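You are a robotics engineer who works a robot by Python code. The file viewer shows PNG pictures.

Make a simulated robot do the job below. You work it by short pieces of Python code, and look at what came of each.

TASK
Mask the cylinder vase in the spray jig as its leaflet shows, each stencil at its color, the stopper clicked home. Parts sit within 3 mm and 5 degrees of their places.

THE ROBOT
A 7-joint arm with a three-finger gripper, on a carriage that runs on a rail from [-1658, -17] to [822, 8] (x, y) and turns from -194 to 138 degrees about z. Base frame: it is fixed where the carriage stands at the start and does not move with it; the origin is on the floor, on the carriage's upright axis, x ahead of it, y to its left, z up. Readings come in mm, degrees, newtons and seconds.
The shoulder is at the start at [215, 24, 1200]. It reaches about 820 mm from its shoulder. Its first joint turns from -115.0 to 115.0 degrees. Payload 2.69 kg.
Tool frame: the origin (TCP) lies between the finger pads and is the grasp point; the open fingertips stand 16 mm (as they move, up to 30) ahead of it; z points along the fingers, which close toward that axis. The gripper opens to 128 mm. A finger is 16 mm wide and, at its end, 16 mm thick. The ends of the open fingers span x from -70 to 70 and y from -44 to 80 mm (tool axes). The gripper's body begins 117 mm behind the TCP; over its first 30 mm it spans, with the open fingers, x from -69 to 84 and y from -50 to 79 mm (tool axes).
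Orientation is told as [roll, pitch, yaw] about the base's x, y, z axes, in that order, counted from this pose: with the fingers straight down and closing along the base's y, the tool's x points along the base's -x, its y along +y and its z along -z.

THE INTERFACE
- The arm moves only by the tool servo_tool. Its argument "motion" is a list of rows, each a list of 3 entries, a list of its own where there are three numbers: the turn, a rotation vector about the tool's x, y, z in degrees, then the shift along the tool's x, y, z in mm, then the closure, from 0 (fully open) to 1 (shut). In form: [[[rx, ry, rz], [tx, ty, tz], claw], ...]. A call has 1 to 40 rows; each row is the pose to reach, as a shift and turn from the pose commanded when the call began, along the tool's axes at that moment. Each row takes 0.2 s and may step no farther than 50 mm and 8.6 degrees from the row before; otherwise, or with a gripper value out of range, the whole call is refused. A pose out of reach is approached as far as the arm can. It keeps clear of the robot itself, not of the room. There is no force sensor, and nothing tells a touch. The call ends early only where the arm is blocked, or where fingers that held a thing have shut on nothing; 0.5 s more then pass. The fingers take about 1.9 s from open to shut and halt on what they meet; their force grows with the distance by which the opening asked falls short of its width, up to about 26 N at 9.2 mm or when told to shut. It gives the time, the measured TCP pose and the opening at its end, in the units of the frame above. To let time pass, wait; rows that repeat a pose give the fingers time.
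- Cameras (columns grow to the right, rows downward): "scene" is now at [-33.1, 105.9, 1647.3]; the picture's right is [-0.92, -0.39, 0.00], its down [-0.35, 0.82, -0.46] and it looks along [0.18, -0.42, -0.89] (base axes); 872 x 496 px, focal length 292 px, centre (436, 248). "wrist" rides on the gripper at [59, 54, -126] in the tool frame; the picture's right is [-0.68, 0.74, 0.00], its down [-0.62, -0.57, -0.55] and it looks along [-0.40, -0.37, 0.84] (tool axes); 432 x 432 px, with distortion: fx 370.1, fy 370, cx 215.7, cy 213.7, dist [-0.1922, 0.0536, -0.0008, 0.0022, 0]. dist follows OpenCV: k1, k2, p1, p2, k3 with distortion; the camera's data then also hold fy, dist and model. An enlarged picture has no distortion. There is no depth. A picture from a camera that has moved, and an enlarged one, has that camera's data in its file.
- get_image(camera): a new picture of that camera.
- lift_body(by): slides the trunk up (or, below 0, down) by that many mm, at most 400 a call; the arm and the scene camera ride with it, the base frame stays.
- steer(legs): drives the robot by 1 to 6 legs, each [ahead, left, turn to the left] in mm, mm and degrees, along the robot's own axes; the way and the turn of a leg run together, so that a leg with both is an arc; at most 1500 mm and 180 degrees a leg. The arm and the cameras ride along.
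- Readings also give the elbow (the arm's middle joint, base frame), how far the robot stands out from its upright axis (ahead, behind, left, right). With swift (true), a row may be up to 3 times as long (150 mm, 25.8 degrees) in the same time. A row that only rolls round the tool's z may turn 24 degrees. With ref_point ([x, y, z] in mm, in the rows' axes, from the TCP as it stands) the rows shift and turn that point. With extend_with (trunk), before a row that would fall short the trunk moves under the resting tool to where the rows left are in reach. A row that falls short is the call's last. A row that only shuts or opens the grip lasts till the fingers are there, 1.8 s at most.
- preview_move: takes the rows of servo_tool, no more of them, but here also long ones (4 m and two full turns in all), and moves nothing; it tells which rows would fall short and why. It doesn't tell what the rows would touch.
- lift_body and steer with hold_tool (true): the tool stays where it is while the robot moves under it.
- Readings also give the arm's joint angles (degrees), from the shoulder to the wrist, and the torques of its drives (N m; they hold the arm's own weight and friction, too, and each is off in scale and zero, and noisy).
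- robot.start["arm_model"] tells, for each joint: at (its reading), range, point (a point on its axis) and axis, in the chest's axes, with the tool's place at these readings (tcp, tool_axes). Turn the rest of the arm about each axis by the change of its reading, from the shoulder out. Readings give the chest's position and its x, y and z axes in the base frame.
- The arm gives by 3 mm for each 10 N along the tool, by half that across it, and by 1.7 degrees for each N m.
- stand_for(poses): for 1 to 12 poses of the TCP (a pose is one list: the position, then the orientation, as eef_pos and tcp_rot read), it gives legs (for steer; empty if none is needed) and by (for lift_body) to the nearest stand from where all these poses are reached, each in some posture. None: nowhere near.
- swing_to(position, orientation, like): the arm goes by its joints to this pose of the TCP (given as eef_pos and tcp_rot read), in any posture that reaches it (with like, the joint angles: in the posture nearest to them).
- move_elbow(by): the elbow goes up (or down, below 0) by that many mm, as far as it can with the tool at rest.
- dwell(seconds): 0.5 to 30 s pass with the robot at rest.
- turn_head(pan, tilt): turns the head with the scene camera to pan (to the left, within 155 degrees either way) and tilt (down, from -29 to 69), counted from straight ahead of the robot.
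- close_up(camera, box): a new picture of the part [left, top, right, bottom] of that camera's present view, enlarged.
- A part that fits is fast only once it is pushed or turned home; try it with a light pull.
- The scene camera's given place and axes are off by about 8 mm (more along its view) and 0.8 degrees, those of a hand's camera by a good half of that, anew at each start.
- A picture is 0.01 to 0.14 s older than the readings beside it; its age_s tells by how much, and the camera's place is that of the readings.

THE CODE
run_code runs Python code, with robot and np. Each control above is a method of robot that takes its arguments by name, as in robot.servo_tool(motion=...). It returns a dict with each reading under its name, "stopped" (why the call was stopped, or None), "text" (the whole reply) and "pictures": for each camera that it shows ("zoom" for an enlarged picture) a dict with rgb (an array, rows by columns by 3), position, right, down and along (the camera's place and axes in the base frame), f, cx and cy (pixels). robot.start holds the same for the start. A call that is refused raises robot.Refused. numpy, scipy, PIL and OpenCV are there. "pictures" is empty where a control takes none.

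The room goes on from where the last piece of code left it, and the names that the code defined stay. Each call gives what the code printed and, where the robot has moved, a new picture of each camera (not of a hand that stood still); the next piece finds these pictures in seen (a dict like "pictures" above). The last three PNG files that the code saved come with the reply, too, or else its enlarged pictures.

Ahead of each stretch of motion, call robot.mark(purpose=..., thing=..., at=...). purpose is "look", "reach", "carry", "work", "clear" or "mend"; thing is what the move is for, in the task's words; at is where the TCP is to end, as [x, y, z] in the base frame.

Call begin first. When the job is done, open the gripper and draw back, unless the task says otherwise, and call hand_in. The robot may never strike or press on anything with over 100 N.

Request:
begin()

```text
The code runs in /workdir/runs/start0.
time_s: 0.0
eef_pos: [601.1, 76.6, 1077.3]
tcp_rot: [0.0, 0.0, 0.0]
gripper_width: 128.2
joint angles: [-9.0, 1.3, 29.9, 92.4, -18.6, 67.8, -10.8]
joint torques: [0.45, 0.42, -14.65, -4.61, 0.28, 0.21, 0.12]
elbow: [385.1, 48.6, 1452.0]
trunk travel left (down, up): [-837.0, 153.0]
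robot x, y, heading: [-1.7, 1.8, 0.1]
stands out: [1033.0, 1869.0, 221.0, 219.0]
chest position: [0.0, 0.2, 1220.2]
chest axes: [[1.0, 0.0, 0.0], [0.0, 1.0, 0.0], [0.0, 0.0, 1.0]]
head pan, tilt: [-66.8, 62.7]
at 0 s; pictures: scene, wrist
```

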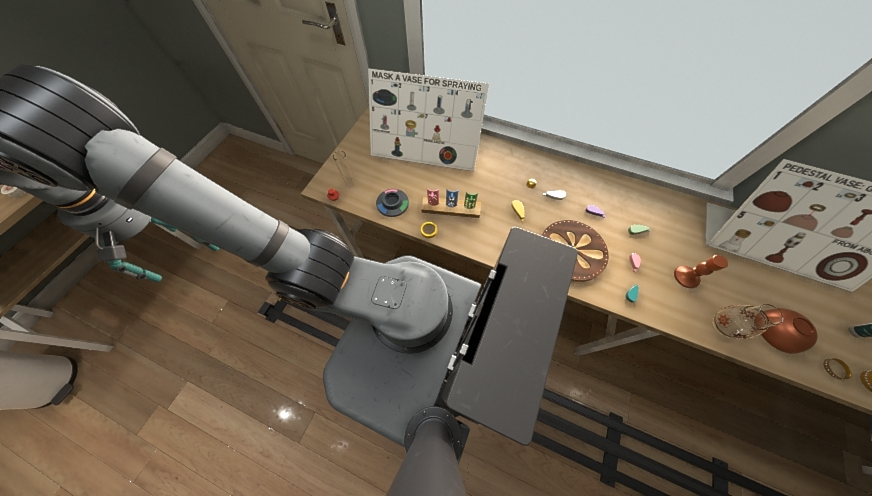

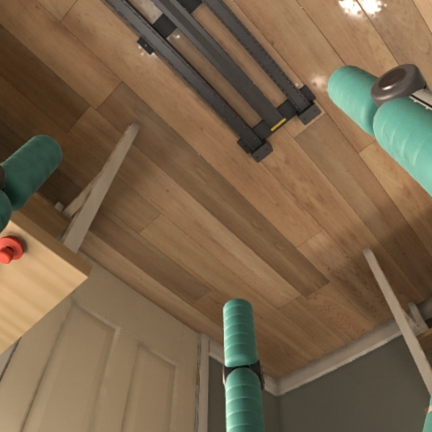

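```python
from PIL import Image
print(robot.start.keys())
print(robot.start['arm_model'])
def zoom(cam, box, name=None):
    r = robot.close_up(camera=cam, box=box)
    p = r['pictures']['zoom']
    if name: Image.fromarray(p['rgb']).save(name)
    return p
z1=zoom('scene',[360,60,500,180],'z1.png')
z2=zoom('scene',[310,135,490,245],'z2.png')
print({k:v for k,v in z1.items() if k!='rgb'}, z1['rgb'].shape)
print({k:v for k,v in robot.start['pictures']['scene'].items() if k!='rgb'})
print({k:v for k,v in robot.start['pictures']['wrist'].items() if k!='rgb'})
```

```text
dict_keys(['stopped', 'text', 'time_s', 'eef_pos', 'tcp_rot', 'gripper_width', 'joint angles', 'joint torques', 'elbow', 'trunk travel left (down, up)', 'robot x, y, heading', 'stands out', 'chest position', 'chest axes', 'head pan, tilt', 'pictures', 'arm_model'])
{'at': [-8.97, 1.26, 29.86, 92.4, -18.55, 67.76, -10.84], 'range': [[-112.0, 112.0], [-135.0, 135.0], [-18.0, 155.0], [2.0, 147.0], [-164.0, 164.0], [-164.0, 164.0], [-172.0, 172.0]], 'point': [[60.0, 0.0, -100.0], [215.1, 24.5, -20.0], [215.1, 24.5, 0.0], [387.0, 47.7, 231.6], [468.0, 58.7, 221.5], [600.9, 76.7, 136.9], [600.9, 76.7, 66.9]], 'axis': [[0.0, 0.0, -1.0], [0.0, 0.0, -1.0], [-0.1342, 0.991, 0.0], [-0.1342, 0.991, 0.0], [0.838, 0.1134, -0.5338], [0.1633, 0.8505, -0.5], [0.0002, 0.0002, -1.0]], 'slides': [False, False, False, False, False, False, False], 'tcp': [600.9, 76.8, -143.1], 'tool_axes': [[-1.0, 0.0004, -0.0002], [0.0004, 1.0, 0.0002], [0.0002, 0.0002, -1.0]]}
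{'position': array([ -33.1,  105.9, 1647.3]), 'right': array([-0.9194, -0.3934,  0.    ]), 'down': array([-0.3494,  0.8167, -0.4592]), 'along': array([ 0.1806, -0.4222, -0.8883]), 'f': 1206.1, 'cx': 460.8, 'cy': 777.1, 'age_s': 0.082} (496, 872, 3)
{'position': array([ -33.1,  105.9, 1647.3]), 'right': array([-0.9194, -0.3934,  0.    ]), 'down': array([-0.3494,  0.8167, -0.4592]), 'along': array([ 0.1806, -0.4222, -0.8883]), 'f': 291.8, 'cx': 436.0, 'cy': 248.0, 'age_s': 0.082}
{'position': array([ 541.1,  130.8, 1204.8]), 'right': array([0.6775, 0.7356, 0.0008]), 'down': array([ 0.6145, -0.5666,  0.549 ]), 'along': array([ 0.4043, -0.3714, -0.8358]), 'f': 370.1, 'cx': 215.7, 'cy': 213.7, 'fy': 370.0, 'dist': array([-0.1922,  0.0536, -0.0008,  0.0022,  0.    ]), 'model': 'radial', 'age_s': 0.07}
at 0 s; pictures: z1.png, z2.png
```

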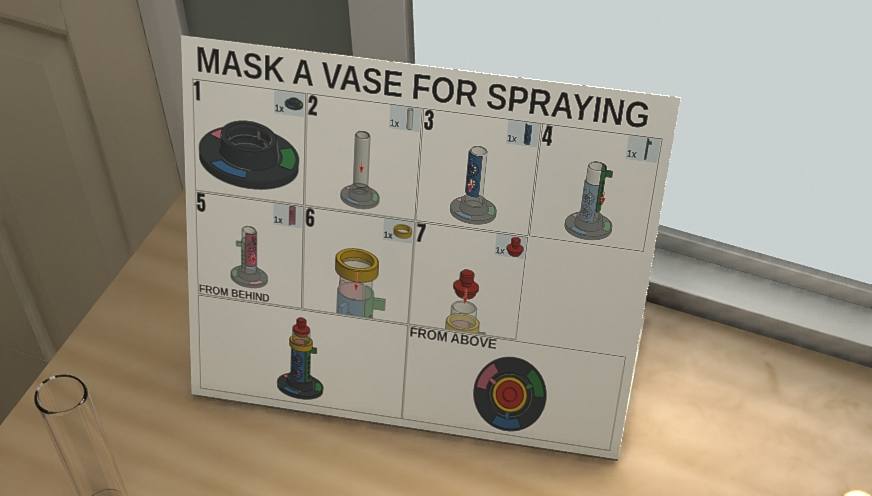

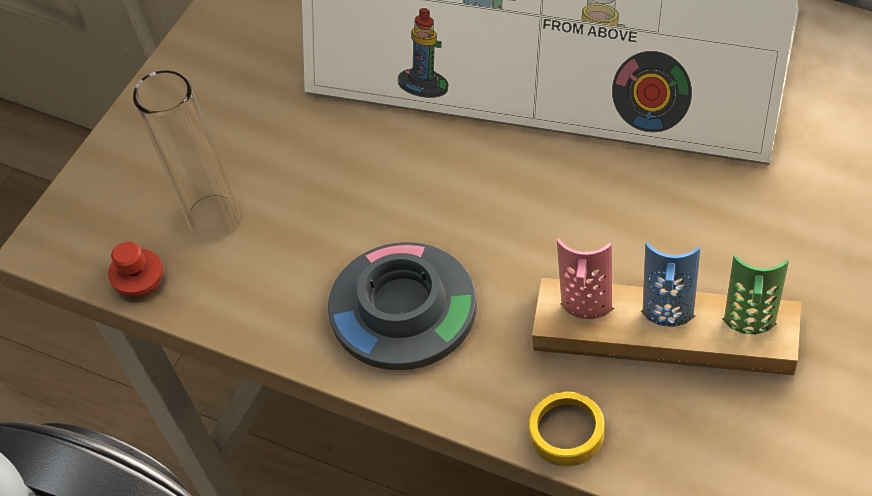

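```python
z=zoom('scene',[368,76,430,112],'z1.png')
z=zoom('scene',[424,83,486,119],'z2.png')
z=zoom('scene',[368,104,455,144],'z3.png')
```

```text
at 0 s; pictures: z1.png, z2.png, z3.png
```

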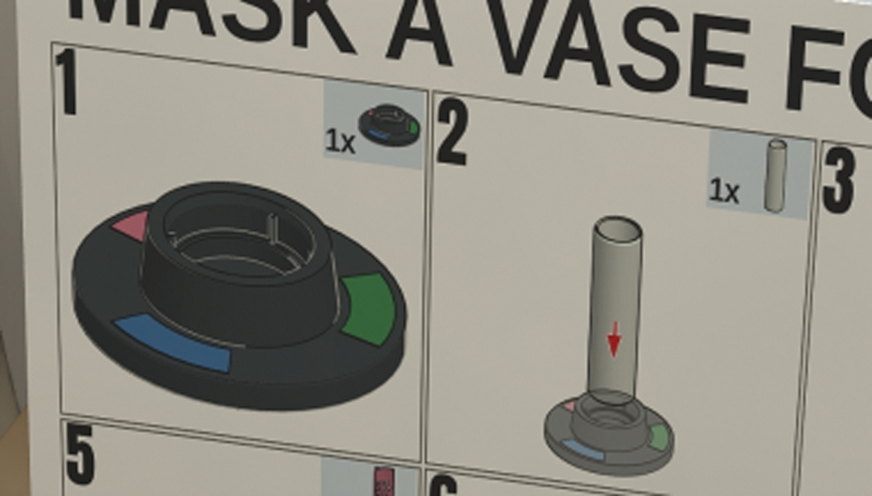

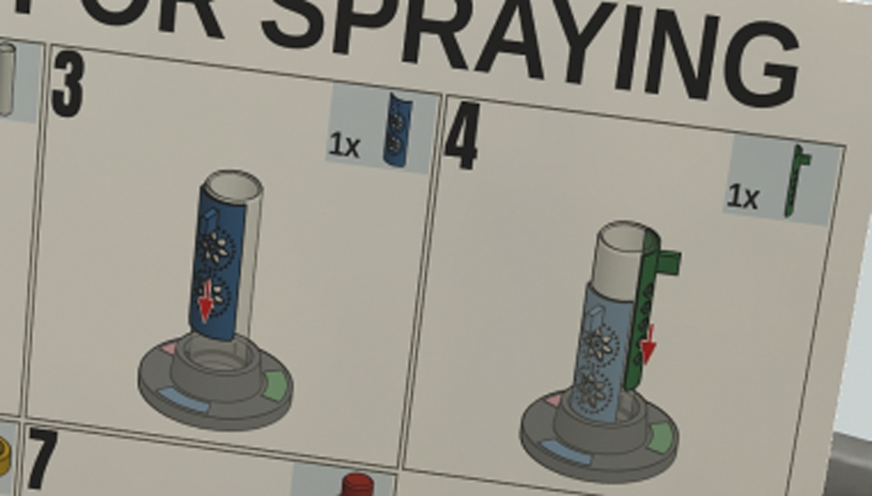

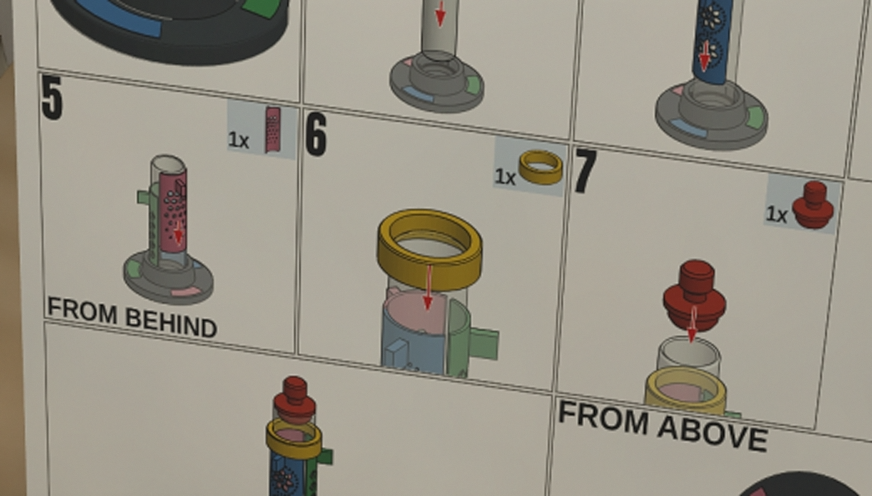

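```python
zj=zoom('scene',[365,182,425,220],'z1.png')
zs=zoom('scene',[418,182,485,222],'z2.png')
zv=zoom('scene',[310,145,380,205],'z3.png')
```

```text
at 0 s; pictures: z1.png, z2.png, z3.png
```

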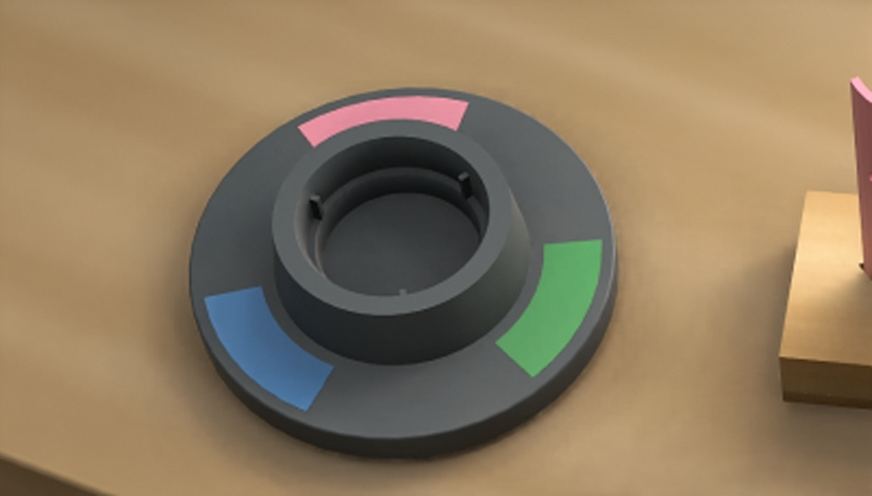

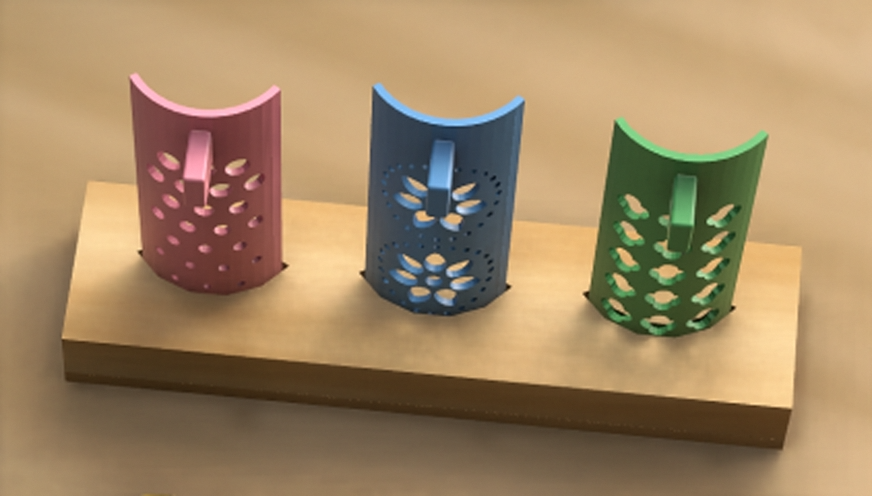

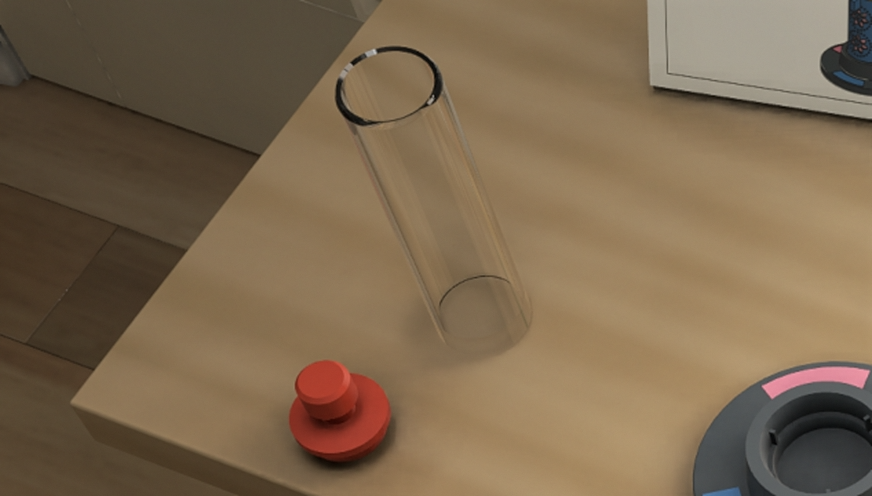

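```python
z=zoom('scene',[378,128,470,170],'z1.png')
zw=zoom('wrist',[0,200,100,300],'z2.png')
print({k:v for k,v in zw.items() if k!='rgb'}, zw['rgb'].shape)
zg=zoom('scene',[50,190,230,300],'z3.png')
for q in (zj,zs,zv): print({k:v for k,v in q.items() if k in ('f','cx','cy')})
```

```text
{'position': array([ 541.1,  130.8, 1204.8]), 'right': array([0.6775, 0.7356, 0.0008]), 'down': array([ 0.6145, -0.5666,  0.549 ]), 'along': array([ 0.4043, -0.3714, -0.8358]), 'f': 1366.0, 'cx': 868.3, 'cy': 69.1, 'age_s': 0.07} (432, 432, 3)
{'f': 3808.7, 'cx': 971.2, 'cy': 861.5}
{'f': 3618.2, 'cx': 243.8, 'cy': 818.4}
{'f': 2412.2, 'cx': 1188.3, 'cy': 851.5}
at 0 s; pictures: z1.png, z2.png, z3.png
```

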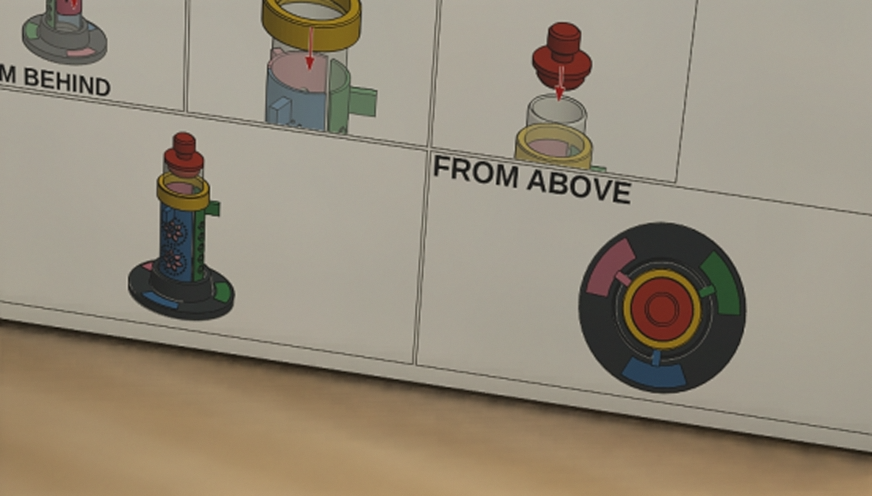

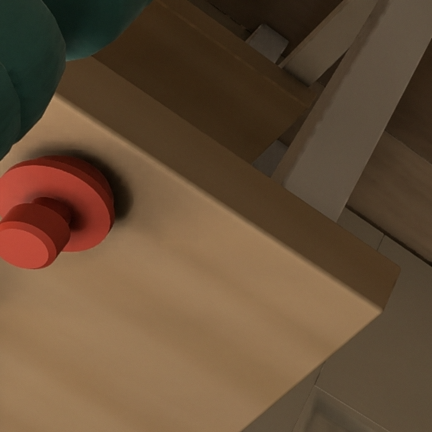

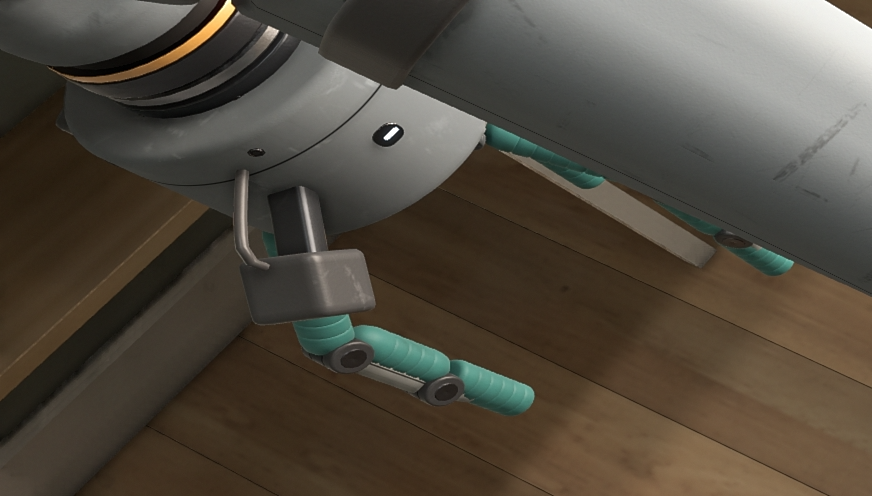

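```python
import cv2
from scipy.spatial.transform import Rotation as Rot
from scipy.optimize import least_squares
np.set_printoptions(precision=2, suppress=True, linewidth=150)
def ray(p,u,v):
    if 'dist' in p and p['dist'] is not None:
        K=np.array([[p['f'],0,p['cx']],[0,p['fy'],p['cy']],[0,0,1]])
        x,y=cv2.undistortPoints(np.array([[[u,v]]],float),K,np.array(p['dist']))[0,0]
    else:
        x=(u-p['cx'])/p['f']; y=(v-p['cy'])/p['f']
    d=np.array(p['along'])+x*np.array(p['right'])+y*np.array(p['down'])
    return np.array(p['position'],float), d/np.linalg.norm(d)
def atz(p,u,v,z):
    o,d=ray(p,u,v); return o+d*(z-o[2])/d[2]
def proj(p,X):
    X=np.atleast_2d(X)-np.array(p['position'])
    zc=X@np.array(p['along']); x=X@np.array(p['right'])/zc; y=X@np.array(p['down'])/zc
    if 'dist' in p and p['dist'] is not None:
        k1,k2,p1,p2,k3=p['dist']; r2=x*x+y*y; s=1+k1*r2+k2*r2*r2+k3*r2**3
        x,y=x*s+2*p1*x*y+p2*(r2+2*x*x), y*s+p1*(r2+2*y*y)+2*p2*x*y
        return np.c_[p['cx']+p['f']*x,p['cy']+p['fy']*y]
    return np.c_[p['cx']+p['f']*x,p['cy']+p['f']*y]
def tri(obs):
    A=np.zeros((3,3));b=np.zeros(3);rs=[]
    for p,u,v in obs:
        o,d=ray(p,u,v);M=np.eye(3)-np.outer(d,d);A+=M;b+=M@o;rs.append((o,M))
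    X=np.linalg.solve(A,b)
    return X,[round(float(np.linalg.norm(M@(X-o))),2) for o,M in rs]
print(tri([(zv,322,381),(zw,24,245)]))
print(tri([(zv,71,402),(zw,381,310)]))
sc0=robot.start['pictures']['scene']
```

```text
(array([ 579.15, -358.83,  794.45]), [5.89, 5.89])
(array([ 712.69, -328.59,  748.52]), [5.54, 5.54])
at 0 s; pictures: none, as the robot has not moved
```

```python
T=750
def show(n,p,u,v,z): print(n, atz(p,u,v,z))
# vase
show('vase base',zv,485,315,T); show('vl',zv,438,320,T); show('vr',zv,533,310,T)
for z in (880,900,920,940): show('vase top',zv,388,85,z); print(np.linalg.norm(atz(zv,335,92,z)-atz(zv,442,78,z)))
show('stopper',zv,340,418,T+18); print(np.linalg.norm(atz(zv,289,421,T+18)-atz(zv,391,411,T+18)), np.linalg.norm(atz(zv,295,390,T+40)-atz(zv,356,386,T+40)))
show('jig',zj,403,262,T+12); print(np.linalg.norm(atz(zj,190,270,T+12)-atz(zj,615,255,T+12)))
for z in (780,790,800): show('jigtop',zj,391,217,z); print(np.linalg.norm(atz(zj,293,220,z)-atz(zj,490,212,z)))
for n,(u,v) in dict(a=(63,338),b=(88,182),c=(801,246),d=(791,408)).items(): show('rack'+n,zs,u,v,T+20)
show('rack bot',zs,66,380,T);show('rack bot',zs,784,447,T)
for n,(u,v) in dict(pl=(142,254),pr=(283,265),bl=(366,274),br=(506,287),gl=(590,294),gr=(733,308)).items(): show('st'+n,zs,u,v,T+20)
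for z in (850,870,890):
  for n,(u,v) in dict(pl=(132,75),pr=(278,88),bl=(376,86),br=(522,98),gl=(618,120),gr=(766,133)).items(): show('sttop'+n,zs,u,v,z)
show('ring',z2,567,421,T+15); print(np.linalg.norm(atz(z2,529,421,T+15)-atz(z2,605,421,T+15)))
show('leaflet bl',z1,191,395,T);show('leaflet br',z1,619,459,T)
for z in (950,1000,1050): show('leaflet tl',z1,182,36,z);show('leaflet tr',z1,679,97,z)
zr=zoom('scene',[410,215,450,243],'z1.png')
zst=zoom('scene',[320,183,350,205],'z2.png')
```

```text
vase base [ 567.68 -452.39  750.  ]
vl [ 586.55 -441.04  750.  ]
vr [ 548.33 -463.94  750.  ]
vase top [ 583.58 -463.79  880.  ]
45.34400355110138
vase top [ 567.51 -448.94  900.  ]
44.1620928629455
vase top [ 551.43 -434.1   920.  ]
42.98018217478959
vase top [ 535.36 -419.25  940.  ]
41.79827148663362
stopper [ 585.33 -364.02  768.  ]
45.607001894022225 26.825426126291468
jig [ 371.3  -427.94  762.  ]
120.80992241672489
jigtop [ 373.25 -429.58  780.  ]
55.22792297785983
jigtop [ 368.56 -423.41  790.  ]
54.5911430519073
jigtop [ 363.88 -417.23  800.  ]
53.95436312595472
racka [ 256.32 -435.94  770.  ]
rackb [ 272.88 -490.43  770.  ]
rackc [  68.31 -552.34  770.  ]
rackd [  52.07 -496.65  770.  ]
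rack bot [ 255.83 -434.88  750.  ]
rack bot [  51.38 -496.56  750.  ]
stpl [ 247.25 -472.61  770.  ]
stpr [ 207.2 -485.4  770. ]
stbl [ 183.35 -492.06  770.  ]
stbr [ 143.56 -503.99  770.  ]
stgl [ 119.85 -511.4   770.  ]
stgr [  79.37 -523.26  770.  ]
sttoppl [ 248.88 -474.38  850.  ]
sttoppr [ 209.86 -486.15  850.  ]
sttopbl [ 185.17 -497.47  850.  ]
sttopbr [ 146.47 -509.49  850.  ]
sttopgl [ 119.4  -512.79  850.  ]
sttopgr [  80.42 -524.61  850.  ]
sttoppl [ 241.81 -459.82  870.  ]
sttoppr [ 203.77 -471.29  870.  ]
sttopbl [ 179.69 -482.33  870.  ]
sttopbr [ 141.97 -494.05  870.  ]
sttopgl [ 115.58 -497.28  870.  ]
sttopgr [  77.57 -508.8   870.  ]
sttoppl [ 234.73 -445.27  890.  ]
sttoppr [ 197.67 -456.44  890.  ]
sttopbl [ 174.22 -467.2   890.  ]
sttopbr [ 137.46 -478.61  890.  ]
sttopgl [ 111.75 -481.76  890.  ]
sttopgr [  74.73 -492.98  890.  ]
ring [ 199.43 -375.45  765.  ]
59.44240822646432
leaflet bl [ 567.21 -610.34  750.  ]
leaflet br [ 144.86 -700.18  750.  ]
leaflet tl [ 666.13 -852.48  950.  ]
leaflet tr [ 201.   -950.96  950.  ]
leaflet tl [ 615.99 -783.76 1000.  ]
leaflet tr [ 184.21 -875.18 1000.  ]
leaflet tl [ 565.85 -715.04 1050.  ]
leaflet tr [ 167.42 -799.4  1050.  ]
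at 0 s; pictures: z1.png, z2.png
```

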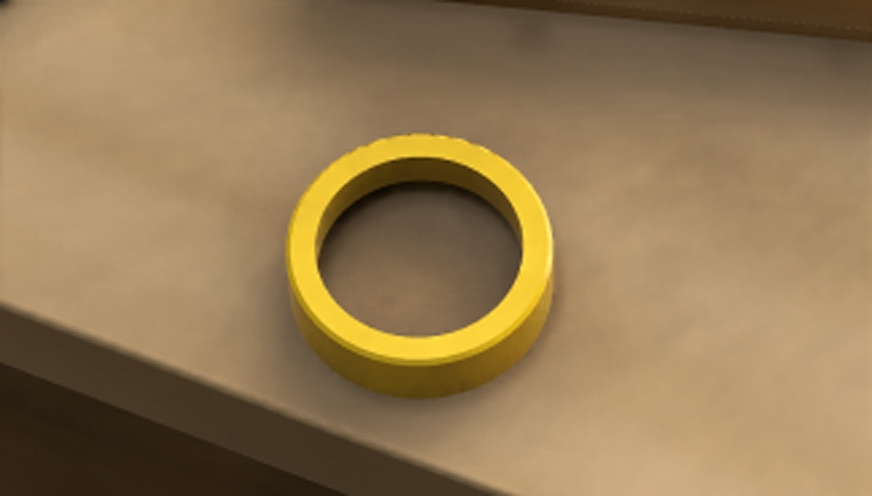

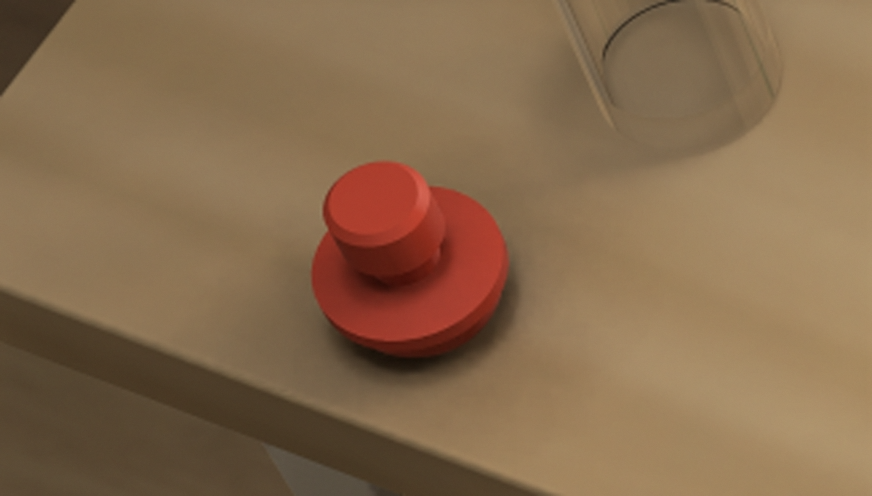

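```python
fa=zoom('wrist',[315,50,432,170],'z1.png')
fb=zoom('wrist',[0,120,100,220],'z2.png')
fc=zoom('wrist',[180,285,305,410],'z3.png')
```

```text
at 0 s; pictures: z1.png, z2.png, z3.png
```

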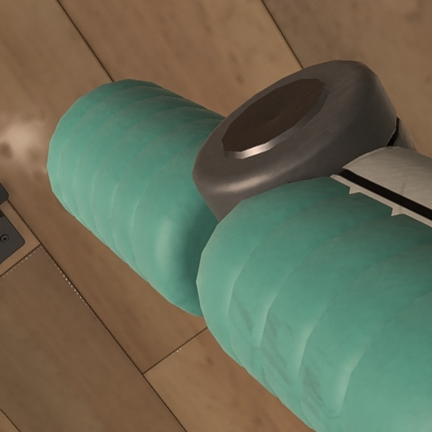

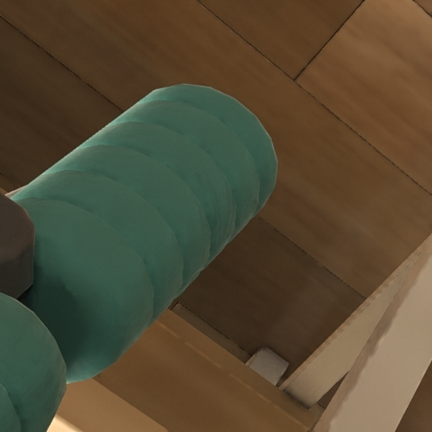

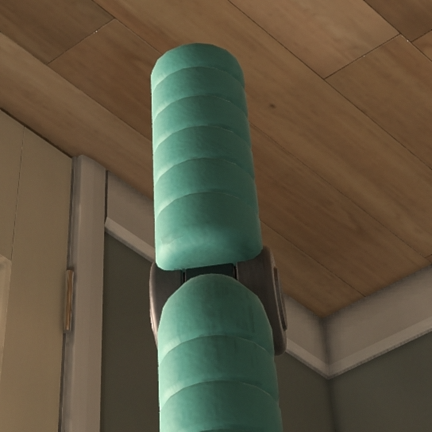

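```python
AM=robot.start['arm_model']
R0=np.diag([-1.,1,-1])
def Rof(rpy): return Rot.from_euler('xyz',rpy,degrees=True).as_matrix()@R0
def rpy_of(R): return Rot.from_matrix(R@R0.T).as_euler('xyz',degrees=True)
def fk(q,chest=(0,0,1220.2),all=False):
    Rr=np.eye(3);t=np.zeros(3);pts=[]
    for i in range(7):
        p=np.array(AM['point'][i]);a=np.array(AM['axis'][i]);a=a/np.linalg.norm(a)
        pts.append(Rr@p+t+chest)
        Ri=Rot.from_rotvec(a*np.radians(q[i]-AM['at'][i])).as_matrix()
        t=Rr@(p-Ri@p)+t;Rr=Rr@Ri
    P=Rr@np.array(AM['tcp'])+t+chest;Rt=Rr@np.array(AM['tool_axes']).T
    return (P,Rt,pts) if all else (P,Rt)
def ik(P,R,q0,chest,q1=None):
    def f(q):
        p,r=fk(q,chest);e=np.r_[p-P,Rot.from_matrix(r@R.T).as_rotvec()*300,0.001*(q-q0)]
        if q1 is not None:e=np.r_[e,q[0]-q1]
        return e
    s=least_squares(f,q0);return s.x,np.linalg.norm(s.fun[:6])
poses=[[567,-450,900,0,0,-80],[371,-428,900,0,0,-50],[158,-475,850,0,0,17],[390,-395,950,0,0,-30],[93,-495,850,0,0,17],[333,-428,950,0,0,90],[390,-461,950,0,0,-150],[199,-375,780,0,0,-90],[585,-364,800,0,0,-80]]
print(robot.stand_for(poses=poses)['text'])
q=np.array(AM['at'])
for cx in (200,300,400):
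    print(cx)
    q=np.array([50,10,30,90,-18,67,0.])
    for ps in poses:
        q0=q.copy();q0[6]=np.clip(-95-ps[5],-170,170)
        q,e=ik(np.array(ps[:3]),Rof(ps[3:]),q0,np.array([cx,3,1220.2]));print(ps,q,round(e,1))
print(atz(sc0,222,135,0),atz(sc0,0,320,0),atz(sc0,40,205,750))
r=robot.preview_move(motion=[[[0,0,80],[330,-500,50],0.3]]);print(r)
```

```text
legs: [[70.4, 0.7, 0.0], [0.0, 0.0, -30.0]]
by: 0.0
200
[567, -450, 900, 0, 0, -80] [42.94 18.03 52.9  97.55 -8.76 34.26 10.26] 0.0
[371, -428, 900, 0, 0, -50] [ 49.36  39.04  44.67 122.72  -3.64  14.57 -42.06] 0.0
[158, -475, 850, 0, 0, 17] [  73.76   40.26   57.53  106.7    -4.58   18.23 -135.61] 0.0
[390, -395, 950, 0, 0, -30] [ 49.17  35.23  32.22 131.85  -4.62  18.42 -59.05] 0.0
[93, -495, 850, 0, 0, 17] [  84.47   33.58   60.18   97.62   -6.5    25.69 -141.55] 0.0
[333, -428, 950, 0, 0, 90] [  64.54   24.35   33.02  129.56   -5.06   20.14 -183.97] 0.0
[390, -461, 950, 0, 0, -150] [ 60.56  20.27  37.37 117.96  -7.25  28.57  61.9 ] 0.0
[199, -375, 780, 0, 0, -90] [ 71.93  43.69  68.19 126.7    4.32 -17.22 -21.27] 0.0
[585, -364, 800, 0, 0, -80] [ 33.89  21.26  65.63 107.07  -2.09   8.43  22.72] 0.0
300
[567, -450, 900, 0, 0, -80] [ 47.07  26.45  48.15 111.16  -6.04  23.93   0.43] 0.0
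[371, -428, 900, 0, 0, -50] [ 60.73  41.88  43.9  125.62  -3.02  12.1  -55.65] 0.0
[158, -475, 850, 0, 0, 17] [  87.89   34.99   59.7    99.18   -6.17   24.43 -146.08] 0.0
[390, -395, 950, 0, 0, -30] [ 65.73  31.97  30.19 137.9   -3.44  13.76 -71.17] 0.0
[93, -495, 850, 0, 0, 17] [ 101.35   23.1    63.62   87.18   -8.64   33.84 -150.1 ] 0.0
[333, -428, 950, 0, 0, 90] [  86.24   11.48   31.87  132.85   -4.43   17.67 -192.18] 0.0
[390, -461, 950, 0, 0, -150] [ 81.41   7.38  34.95 124.29  -6.06  24.02  55.13] 0.0
[199, -375, 780, 0, 0, -90] [101.35  18.79  68.08 125.46   3.92 -15.65 -26.19] 0.0
[585, -364, 800, 0, 0, -80] [ 56.09   3.78  63.75 124.68   2.42  -9.75  22.6 ] 0.0
400
[567, -450, 900, 0, 0, -80] [ 53.47  34.16  45.86 118.52  -4.53  18.06 -12.18] 0.0
[371, -428, 900, 0, 0, -50] [ 72.91  42.77  44.65 122.79  -3.63  14.52 -69.34] 0.0
[158, -475, 850, 0, 0, 17] [ 101.74   28.03   64.24   85.42   -9.     35.18 -155.79] 0.0
[390, -395, 950, 0, 0, -30] [ 84.15  25.41  30.14 138.04  -3.41  13.65 -83.  ] 0.0
[93, -495, 850, 0, 0, 17] [ 117.32   12.11   70.96   67.34  -12.7    48.53 -159.14] 0.0
[333, -428, 950, 0, 0, 90] [ 111.36   -7.61   33.39  128.52   -5.26   20.91 -199.04] 0.0
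[390, -461, 950, 0, 0, -150] [106.43 -11.76  35.53 122.74  -6.35  25.14  48.96] 0.0
[199, -375, 780, 0, 0, -90] [129.02  -6.67  68.14 114.72   0.77  -3.31 -31.45] 0.0
[585, -364, 800, 0, 0, -80] [ 88.13 -27.84  64.21 132.17   4.76 -18.94  24.49] 0.0
[2262.71 -937.37    0.  ] [2381.48  709.69    0.  ] [1584.95   96.42  750.  ]
{'stopped': None, 'text': 'every row is in reach', 'every row is in reach': '', 'pictures': {}}
at 0 s; pictures: scene, wrist
```

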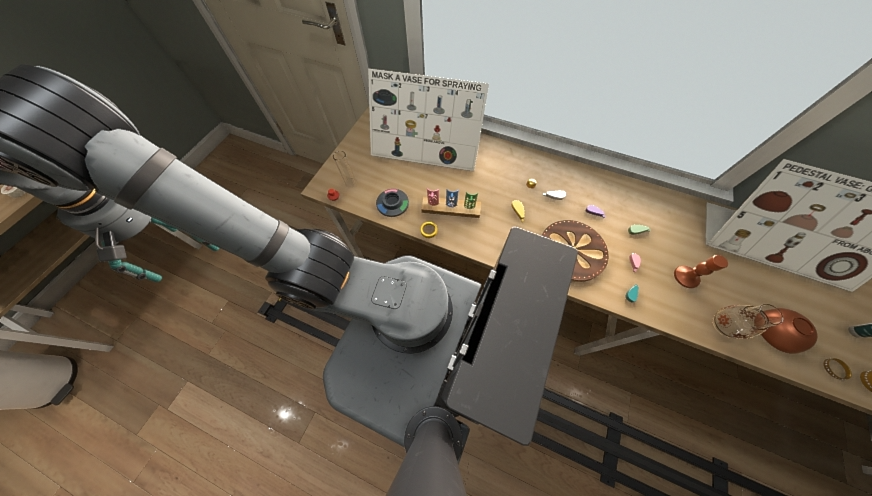

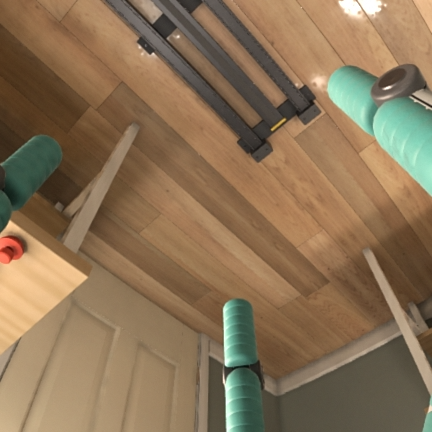

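```python
for cx,dz in ((150,-120),(150,-180),(200,-150)):
    print(cx,dz)
    q=np.array([25,40,30,90,-18,67,0.])
    for ps in poses:
        q0=q.copy();q0[6]=np.clip(-95-ps[5],-170,170)
        q,e=ik(np.array(ps[:3]),Rof(ps[3:]),q0,np.array([cx,3,1220.2+dz]),q1=25);print(ps,q,round(e,1))
```

```text
150 -120
[567, -450, 900, 0, 0, -80] [ 25.    35.96  45.04  78.18 -18.19  66.61   0.84] 0.0
[371, -428, 900, 0, 0, -50] [ 25.    62.06  31.61 105.35 -13.16  50.12 -50.23] 0.0
[158, -475, 850, 0, 0, 17] [  25.     90.26   52.79   75.23  -16.35   60.8  -148.61] 0.0
[390, -395, 950, 0, 0, -30] [ 25.    58.51  20.8  110.16 -15.28  57.28 -68.79] 0.0
[93, -495, 850, 0, 0, 17] [  25.     95.98   65.15   47.93  -22.44   79.1  -160.43] 0.0
[333, -428, 950, 0, 0, 90] [  25.     68.02   26.13  100.97  -16.7    61.91 -199.72] 0.0
[390, -461, 950, 0, 0, -150] [ 25.    59.59  32.33  89.77 -18.63  67.97  46.77] 0.0
[199, -375, 780, 0, 0, -90] [ 25.    91.19  47.66 112.7   -5.73  22.72 -31.94] 0.0
[585, -364, 800, 0, 0, -80] [ 25.    27.27  47.86 103.16  -8.58  33.59  19.15] 0.0
150 -180
[567, -450, 900, 0, 0, -80] [ 25.    35.96  40.51  71.75 -22.81  80.13  -3.78] 0.0
[371, -428, 900, 0, 0, -50] [ 25.    62.06  25.23  99.81 -17.48  64.4  -54.55] 0.0
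[158, -475, 850, 0, 0, 17] [  25.     90.26   46.92   71.67  -20.06   72.26 -152.32] 0.0
[390, -395, 950, 0, 0, -30] [ 25.    58.51  15.63 102.09 -20.42  73.33 -73.94] 0.0
[93, -495, 850, 0, 0, 17] [  25.     95.98   61.17   41.77  -27.38   92.01 -165.37] 0.0
[333, -428, 950, 0, 0, 90] [  25.     68.02   21.6    92.81  -21.85   77.44 -204.87] 0.0
[390, -461, 950, 0, 0, -150] [ 25.    59.59  28.56  81.18 -23.98  83.29  41.43] 0.0
[199, -375, 780, 0, 0, -90] [ 25.    91.19  37.59 113.21  -8.64  33.83 -34.85] 0.0
[585, -364, 800, 0, 0, -80] [ 25.    27.27  39.04 102.67 -11.56  44.51  16.16] 0.0
200 -150
[567, -450, 900, 0, 0, -80] [ 25.    41.93  38.01  84.3  -18.55  67.72  -5.49] 0.0
[371, -428, 900, 0, 0, -50] [ 25.    69.9   28.31 102.69 -15.26  57.22 -60.17] 0.0
[158, -475, 850, 0, 0, 17] [  25.     95.68   55.06   62.3   -20.58   73.79 -158.26] 0.0
[390, -395, 950, 0, 0, -30] [ 25.    67.12  17.56 107.03 -17.65  64.93 -79.77] 0.0
[93, -495, 850, 0, 0, 17] [  27.77   97.98   76.5    15.55  -33.75  106.36 -176.5 ] 1.4
[333, -428, 950, 0, 0, 90] [  25.     75.75   24.69   95.41  -19.44   70.42 -210.19] 0.0
[390, -461, 950, 0, 0, -150] [ 25.    66.78  29.83  86.5  -21.01  75.06  37.2 ] 0.0
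[199, -375, 780, 0, 0, -90] [ 25.    98.12  45.32 105.82  -8.54  33.45 -41.67] 0.0
[585, -364, 800, 0, 0, -80] [ 25.    33.72  39.72 112.03  -8.35  32.74  12.92] 0.0
at 0 s; pictures: none, as the robot has not moved
```

```python
S0=dict(j=zj,s=zs,v=zv,r=zr,st=zst,all=z2)
robot.mark(purpose='reach',thing='cylinder vase',at=[567,-450,900])
r=robot.steer(legs=[[150,0,0]]);print(r['text'])
r=robot.lift_body(by=-100);print(r['text'])
last=r
sc=robot.get_image(camera='scene')['pictures']['scene']
print({k:v for k,v in sc.items() if k!='rgb'})
def zoom_at(cam,X,half,name=None,base=None):
    p=base or robot.get_image(camera=cam)['pictures'][cam]
    u,v=proj(p,np.array(X,float))[0]
    H,W=p['rgb'].shape[:2]
    hw=half*W/H
    u=np.clip(u,hw,W-hw);v=np.clip(v,half,H-half)
    return zoom(cam,[float(u-hw),float(v-half),float(u+hw),float(v+half)],name)
S1=dict(j=zoom_at('scene',[371,-428,770],25,'z1.png',sc),s=zoom_at('scene',[163,-490,800],28,'z2.png',sc),v=zoom_at('scene',[575,-420,820],36,'z3.png',sc),r=zoom_at('scene',[199,-375,760],16,None,sc),st=zoom_at('scene',[585,-364,770],14,None,sc))
```

```text
time_s: 1.7
eef_pos: [754.6, 75.4, 1076.8]
tcp_rot: [0.0, 0.2, -0.2]
gripper_width: 128.2
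joint angles: [-9.0, 1.3, 29.9, 92.4, -18.5, 67.8, -10.8]
joint torques: [0.46, 0.18, -14.67, -4.97, 0.28, 0.31, 0.0]
elbow: [539.1, 47.8, 1453.1]
trunk travel left (down, up): [-837.0, 153.0]
robot x, y, heading: [149.6, 5.6, -0.3]
stands out: [882.0, 2021.0, 221.0, 219.0]
chest position: [153.2, 1.6, 1219.6]
chest axes: [[1.0, -0.0039, -0.0009], [0.0039, 1.0, 0.0001], [0.0009, -0.0001, 1.0]]
head pan, tilt: [-66.8, 62.7]
time_s: 3.5
eef_pos: [753.0, 75.8, 977.7]
tcp_rot: [0.0, -0.1, -0.2]
gripper_width: 128.2
joint angles: [-8.7, 0.9, 29.8, 92.4, -18.5, 67.7, -10.7]
joint torques: [0.61, 0.36, -14.02, -4.21, 0.28, 0.12, 0.08]
elbow: [538.9, 45.7, 1352.9]
trunk travel left (down, up): [-737.0, 253.0]
robot x, y, heading: [150.1, 5.6, -0.3]
stands out: [881.0, 2022.0, 221.0, 219.0]
chest position: [152.5, 1.3, 1120.9]
chest axes: [[1.0, -0.0039, 0.0001], [0.0039, 1.0, 0.0], [-0.0001, 0.0, 1.0]]
head pan, tilt: [-66.8, 62.7]
{'position': array([ 119.3,  107.5, 1547.2]), 'right': array([-0.92, -0.39, -0.  ]), 'down': array([-0.35,  0.82, -0.46]), 'along': array([ 0.18, -0.42, -0.89]), 'f': 291.8, 'cx': 436.0, 'cy': 248.0, 'age_s': 0.071}
at 4 s; pictures: scene, wrist, z1.png, z2.png, z3.png
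```

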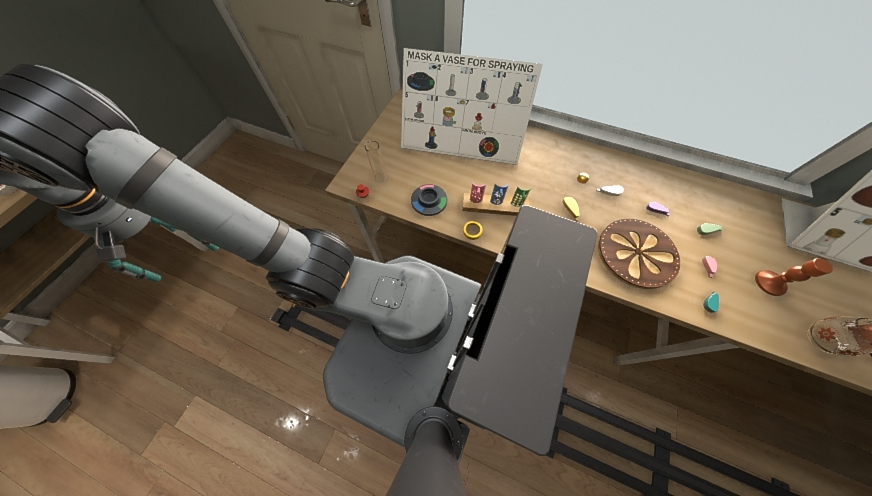

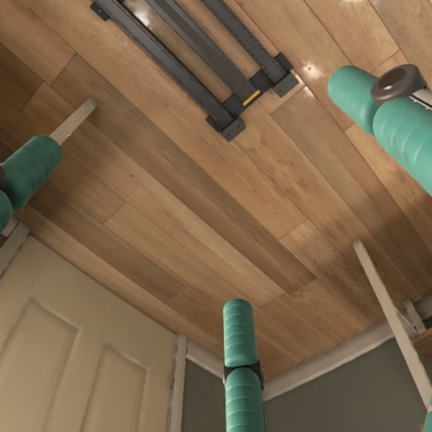

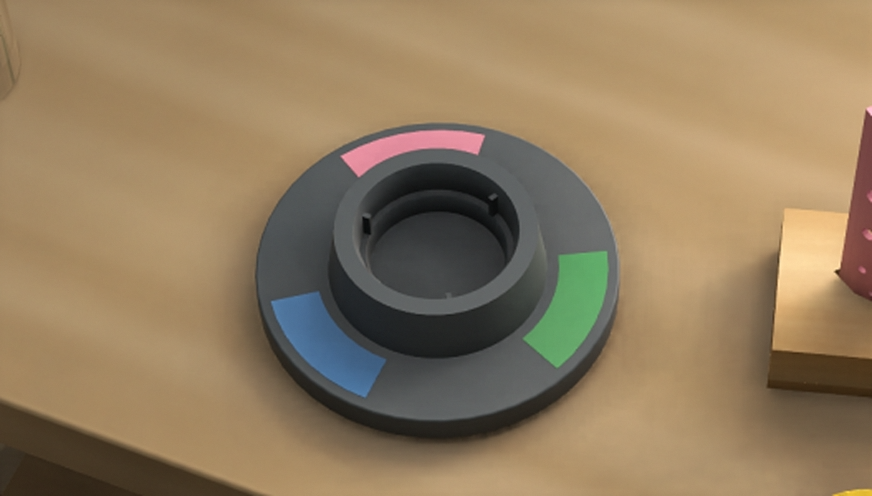

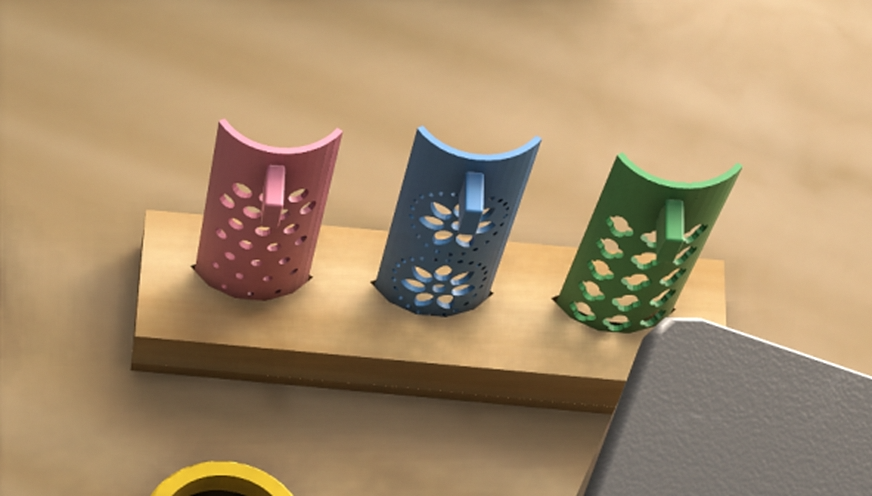

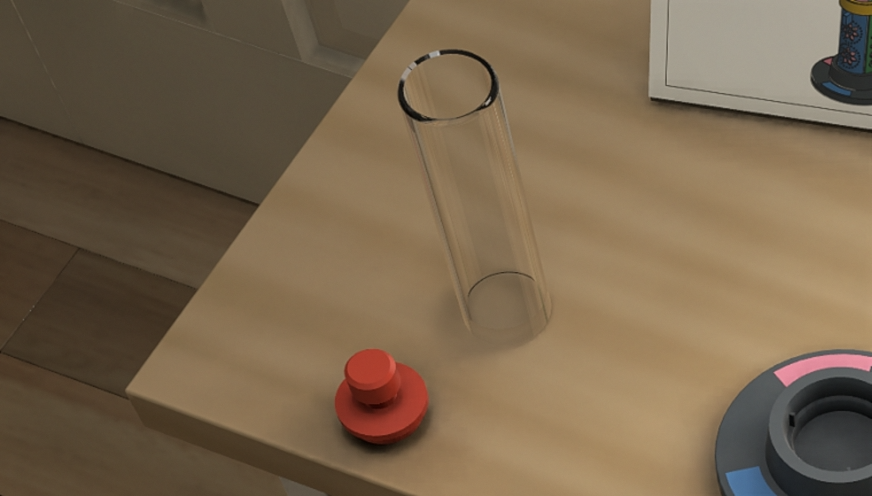

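```python
def T2(n,k,a,b): 
    X,e=tri([(S0[k],*a),(S1[k],*b)]);print(n,X,e);return X
T2('corner','v',(71,402),(125,390))
T2('vasetop','v',(388.5,85),(448.5,86))
T2('knob','v',(322,381),(370,367))
T2('rack a','s',(63,338),(134,337));T2('rack b','s',(88,182),(146,210));T2('rack bot','s',(66,380),(132,370))
T2('pl','s',(134,73),(223,120));T2('pr','s',(276,85),(338,127));T2('bl','s',(378,83),(422,126));T2('br','s',(520,95),(538,136));T2('gl','s',(620,117),(622,152));T2('gr','s',(764,130),(739,163))
for n,a,b in [('pk1',(298,126),(341,156)),('pk2',(469,102),(485,135)),('g1',(601,239),(607,251)),('g2',(532,377),(557,368)),('b1',(306,411),(367,397)),('b2',(205,297),(271,301))]: T2(n,'j',a,b)
def crop(p,box,s=4,name='c.png',marks=()):
    im=p['rgb'][box[1]:box[3],box[0]:box[2]]
    im=cv2.resize(im,None,fx=s,fy=s,interpolation=cv2.INTER_CUBIC)
    for (u,v) in marks: cv2.circle(im,(int((u-box[0]+.5)*s),int((v-box[1]+.5)*s)),1,(255,255,0),-1)
    Image.fromarray(im).save(name)
zb=zoom_at('scene',[163,-485,815],16,'z1.png',sc)
zl=zoom('scene',[406,95,470,135],'z2.png')
zl=zoom('scene',[470,70,530,110],'z3.png')
```

```text
corner [ 729.51 -338.99  734.36] [1.19, 1.19]
vasetop [ 567.04 -448.74  898.97] [1.02, 1.02]
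knob [ 589.49 -367.22  787.16] [0.95, 0.95]
rack a [ 254.36 -432.2   773.28] [1.58, 1.58]
rack b [ 269.3  -483.53  778.36] [1.11, 1.11]
rack bot [ 252.39 -428.34  758.29] [1.43, 1.43]
pl [ 241.46 -460.62  867.84] [1.43, 1.43]
pr [ 204.92 -472.98  867.1 ] [1.05, 1.05]
bl [ 179.   -482.41  869.58] [1.22, 1.22]
br [ 142.17 -493.45  869.71] [1.35, 1.35]
gl [ 114.52 -495.75  871.75] [1.14, 1.14]
gr [  77.7  -507.53  870.63] [1.28, 1.28]
pk1 [ 418.05 -454.71  766.87] [1.27, 1.27]
pk2 [ 376.17 -481.4   767.74] [1.22, 1.22]
g1 [ 319.06 -451.1   769.56] [1.36, 1.36]
g2 [ 316.44 -401.38  769.12] [1.33, 1.33]
b1 [ 368.17 -365.88  770.71] [1.25, 1.25]
b2 [ 415.34 -392.42  764.19] [1.3, 1.3]
at 4 s; pictures: z1.png, z2.png, z3.png
```

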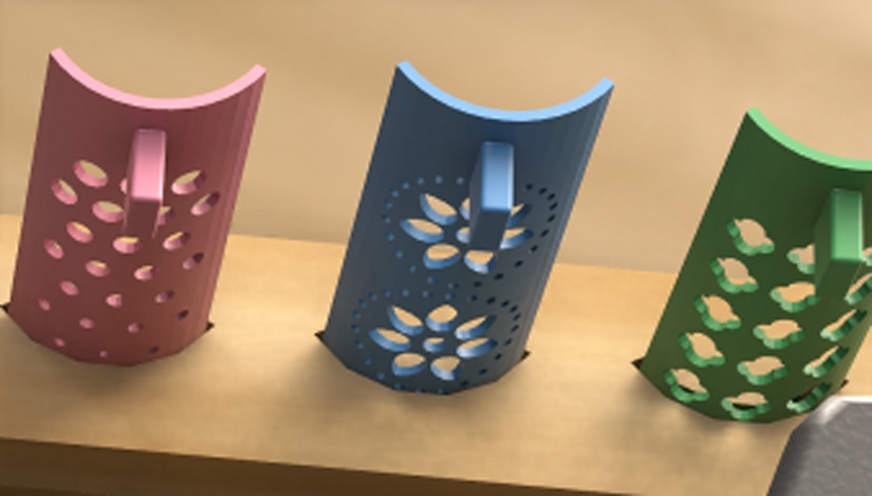

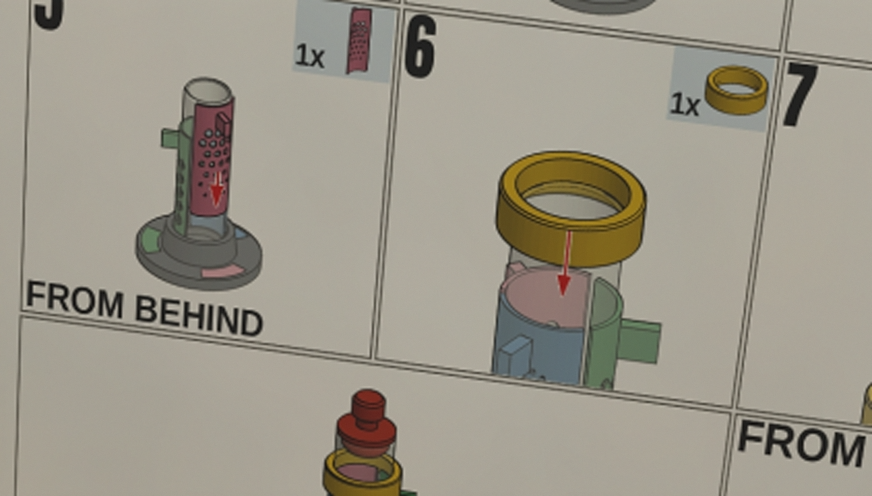

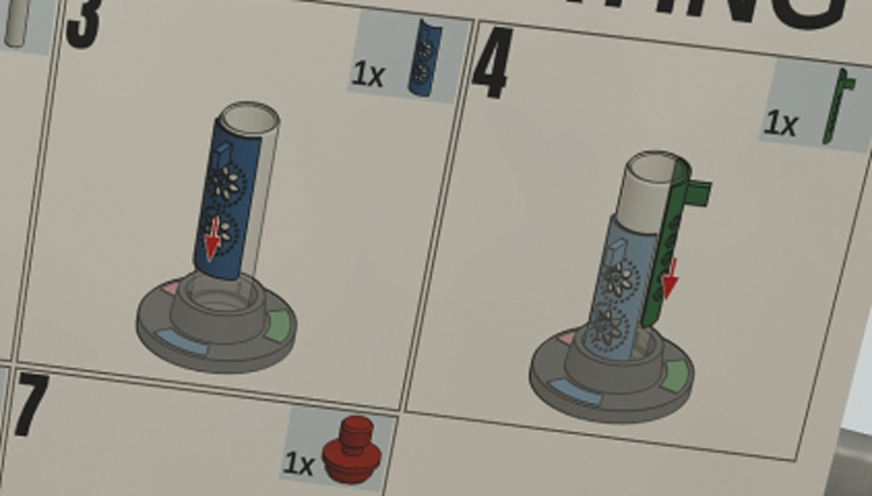

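```python
chest=np.array(last['chest position']);qn=np.array(last['joint angles'])
Pt=np.array([600,-355,990.]);Rt=Rof([0,0,-90])
qt,e=ik(Pt,Rt,np.array([22,30,30,90,-18,67,10.]),chest,q1=20);print(qt,e)
path=np.array([fk(qn+(qt-qn)*s,chest)[0] for s in np.linspace(0,1,6)]);print(path)
assert path[:,2].min()>965
robot.mark(purpose='reach',thing='cylinder vase',at=[567,-449,900])
last=robot.swing_to(position=Pt.tolist(),orientation=[0,0,-90],like=qt.tolist());print(last['text'])
VIEWS=[]
def snap(targets=None,save=()):
    w=robot.get_image(camera='wrist')['pictures']['wrist']
    V=dict(full=w,P=np.array(last['eef_pos']),R=Rof(last['tcp_rot']),q=np.array(last['joint angles']),chest=np.array(last['chest position']),w=last['gripper_width'],cmd=(CP.copy(),CR.copy()))
    for k,(X,rad) in (targets or {}).items():
        d=np.linalg.norm(np.array(X)-w['position']);half=min(215,max(20,370*rad/d))
        V[k]=zoom_at('wrist',X,half,None,w)
    VIEWS.append(V)
    Rc=np.c_[w['right'],w['down'],w['along']]
    print('view',len(VIEWS)-1,'cam in tool',V['R'].T@(w['position']-V['P']),'cmd',CR.T@(w['position']-CP),Rot.from_matrix(V['R'].T@Rc).as_rotvec(degrees=True),Rot.from_matrix(CR.T@Rc).as_rotvec(degrees=True))
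    for i,k in enumerate(save):
        Image.fromarray(cv2.resize(V[k]['rgb'],None,fx=2,fy=2,interpolation=cv2.INTER_CUBIC)).save(f'z{i+1}.png')
    return V
CP=Pt.copy();CR=Rt.copy()
V0=snap(dict(j=([371,-428,775],70),vt=([567,-449,900],35),v=([567,-449,830],70),st=([585,-364,775],35),r=([199,-375,760],45)),save=('j','vt','st'))
```

```text
[ 20.    31.59  28.32  91.93 -19.37  70.23  19.03] 3.2815975067003723e-06
[[ 753.8    78.15  978.21]
 [ 757.38  -18.09  980.57]
 [ 742.75 -112.94  982.93]
 [ 710.62 -202.87  985.29]
 [ 662.36 -284.55  987.65]
 [ 600.   -355.    990.  ]]
time_s: 5.1
eef_pos: [600.2, -355.5, 990.7]
tcp_rot: [0.3, 0.3, -90.4]
gripper_width: 128.2
joint angles: [21.1, 30.3, 28.1, 92.2, -18.9, 70.3, 19.3]
joint torques: [0.09, 0.05, -14.42, -4.95, 0.13, 0.08, 0.16]
elbow: [460.4, -186.3, 1355.9]
trunk travel left (down, up): [-737.0, 253.0]
robot x, y, heading: [150.1, 5.5, -0.3]
stands out: [881.0, 2022.0, 222.0, 436.0]
chest position: [152.9, 2.6, 1120.4]
chest axes: [[1.0, -0.0037, -0.0005], [0.0037, 1.0, -0.0005], [0.0005, 0.0005, 1.0]]
head pan, tilt: [-66.8, 62.7]
view 0 cam in tool [  59.14   54.06 -127.51] cmd [  57.6   54.  -128.8] [-16.75 -38.35 128.1 ] [-16.45 -37.98 128.61]
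at 5 s; pictures: scene, wrist, z1.png, z2.png, z3.png
```

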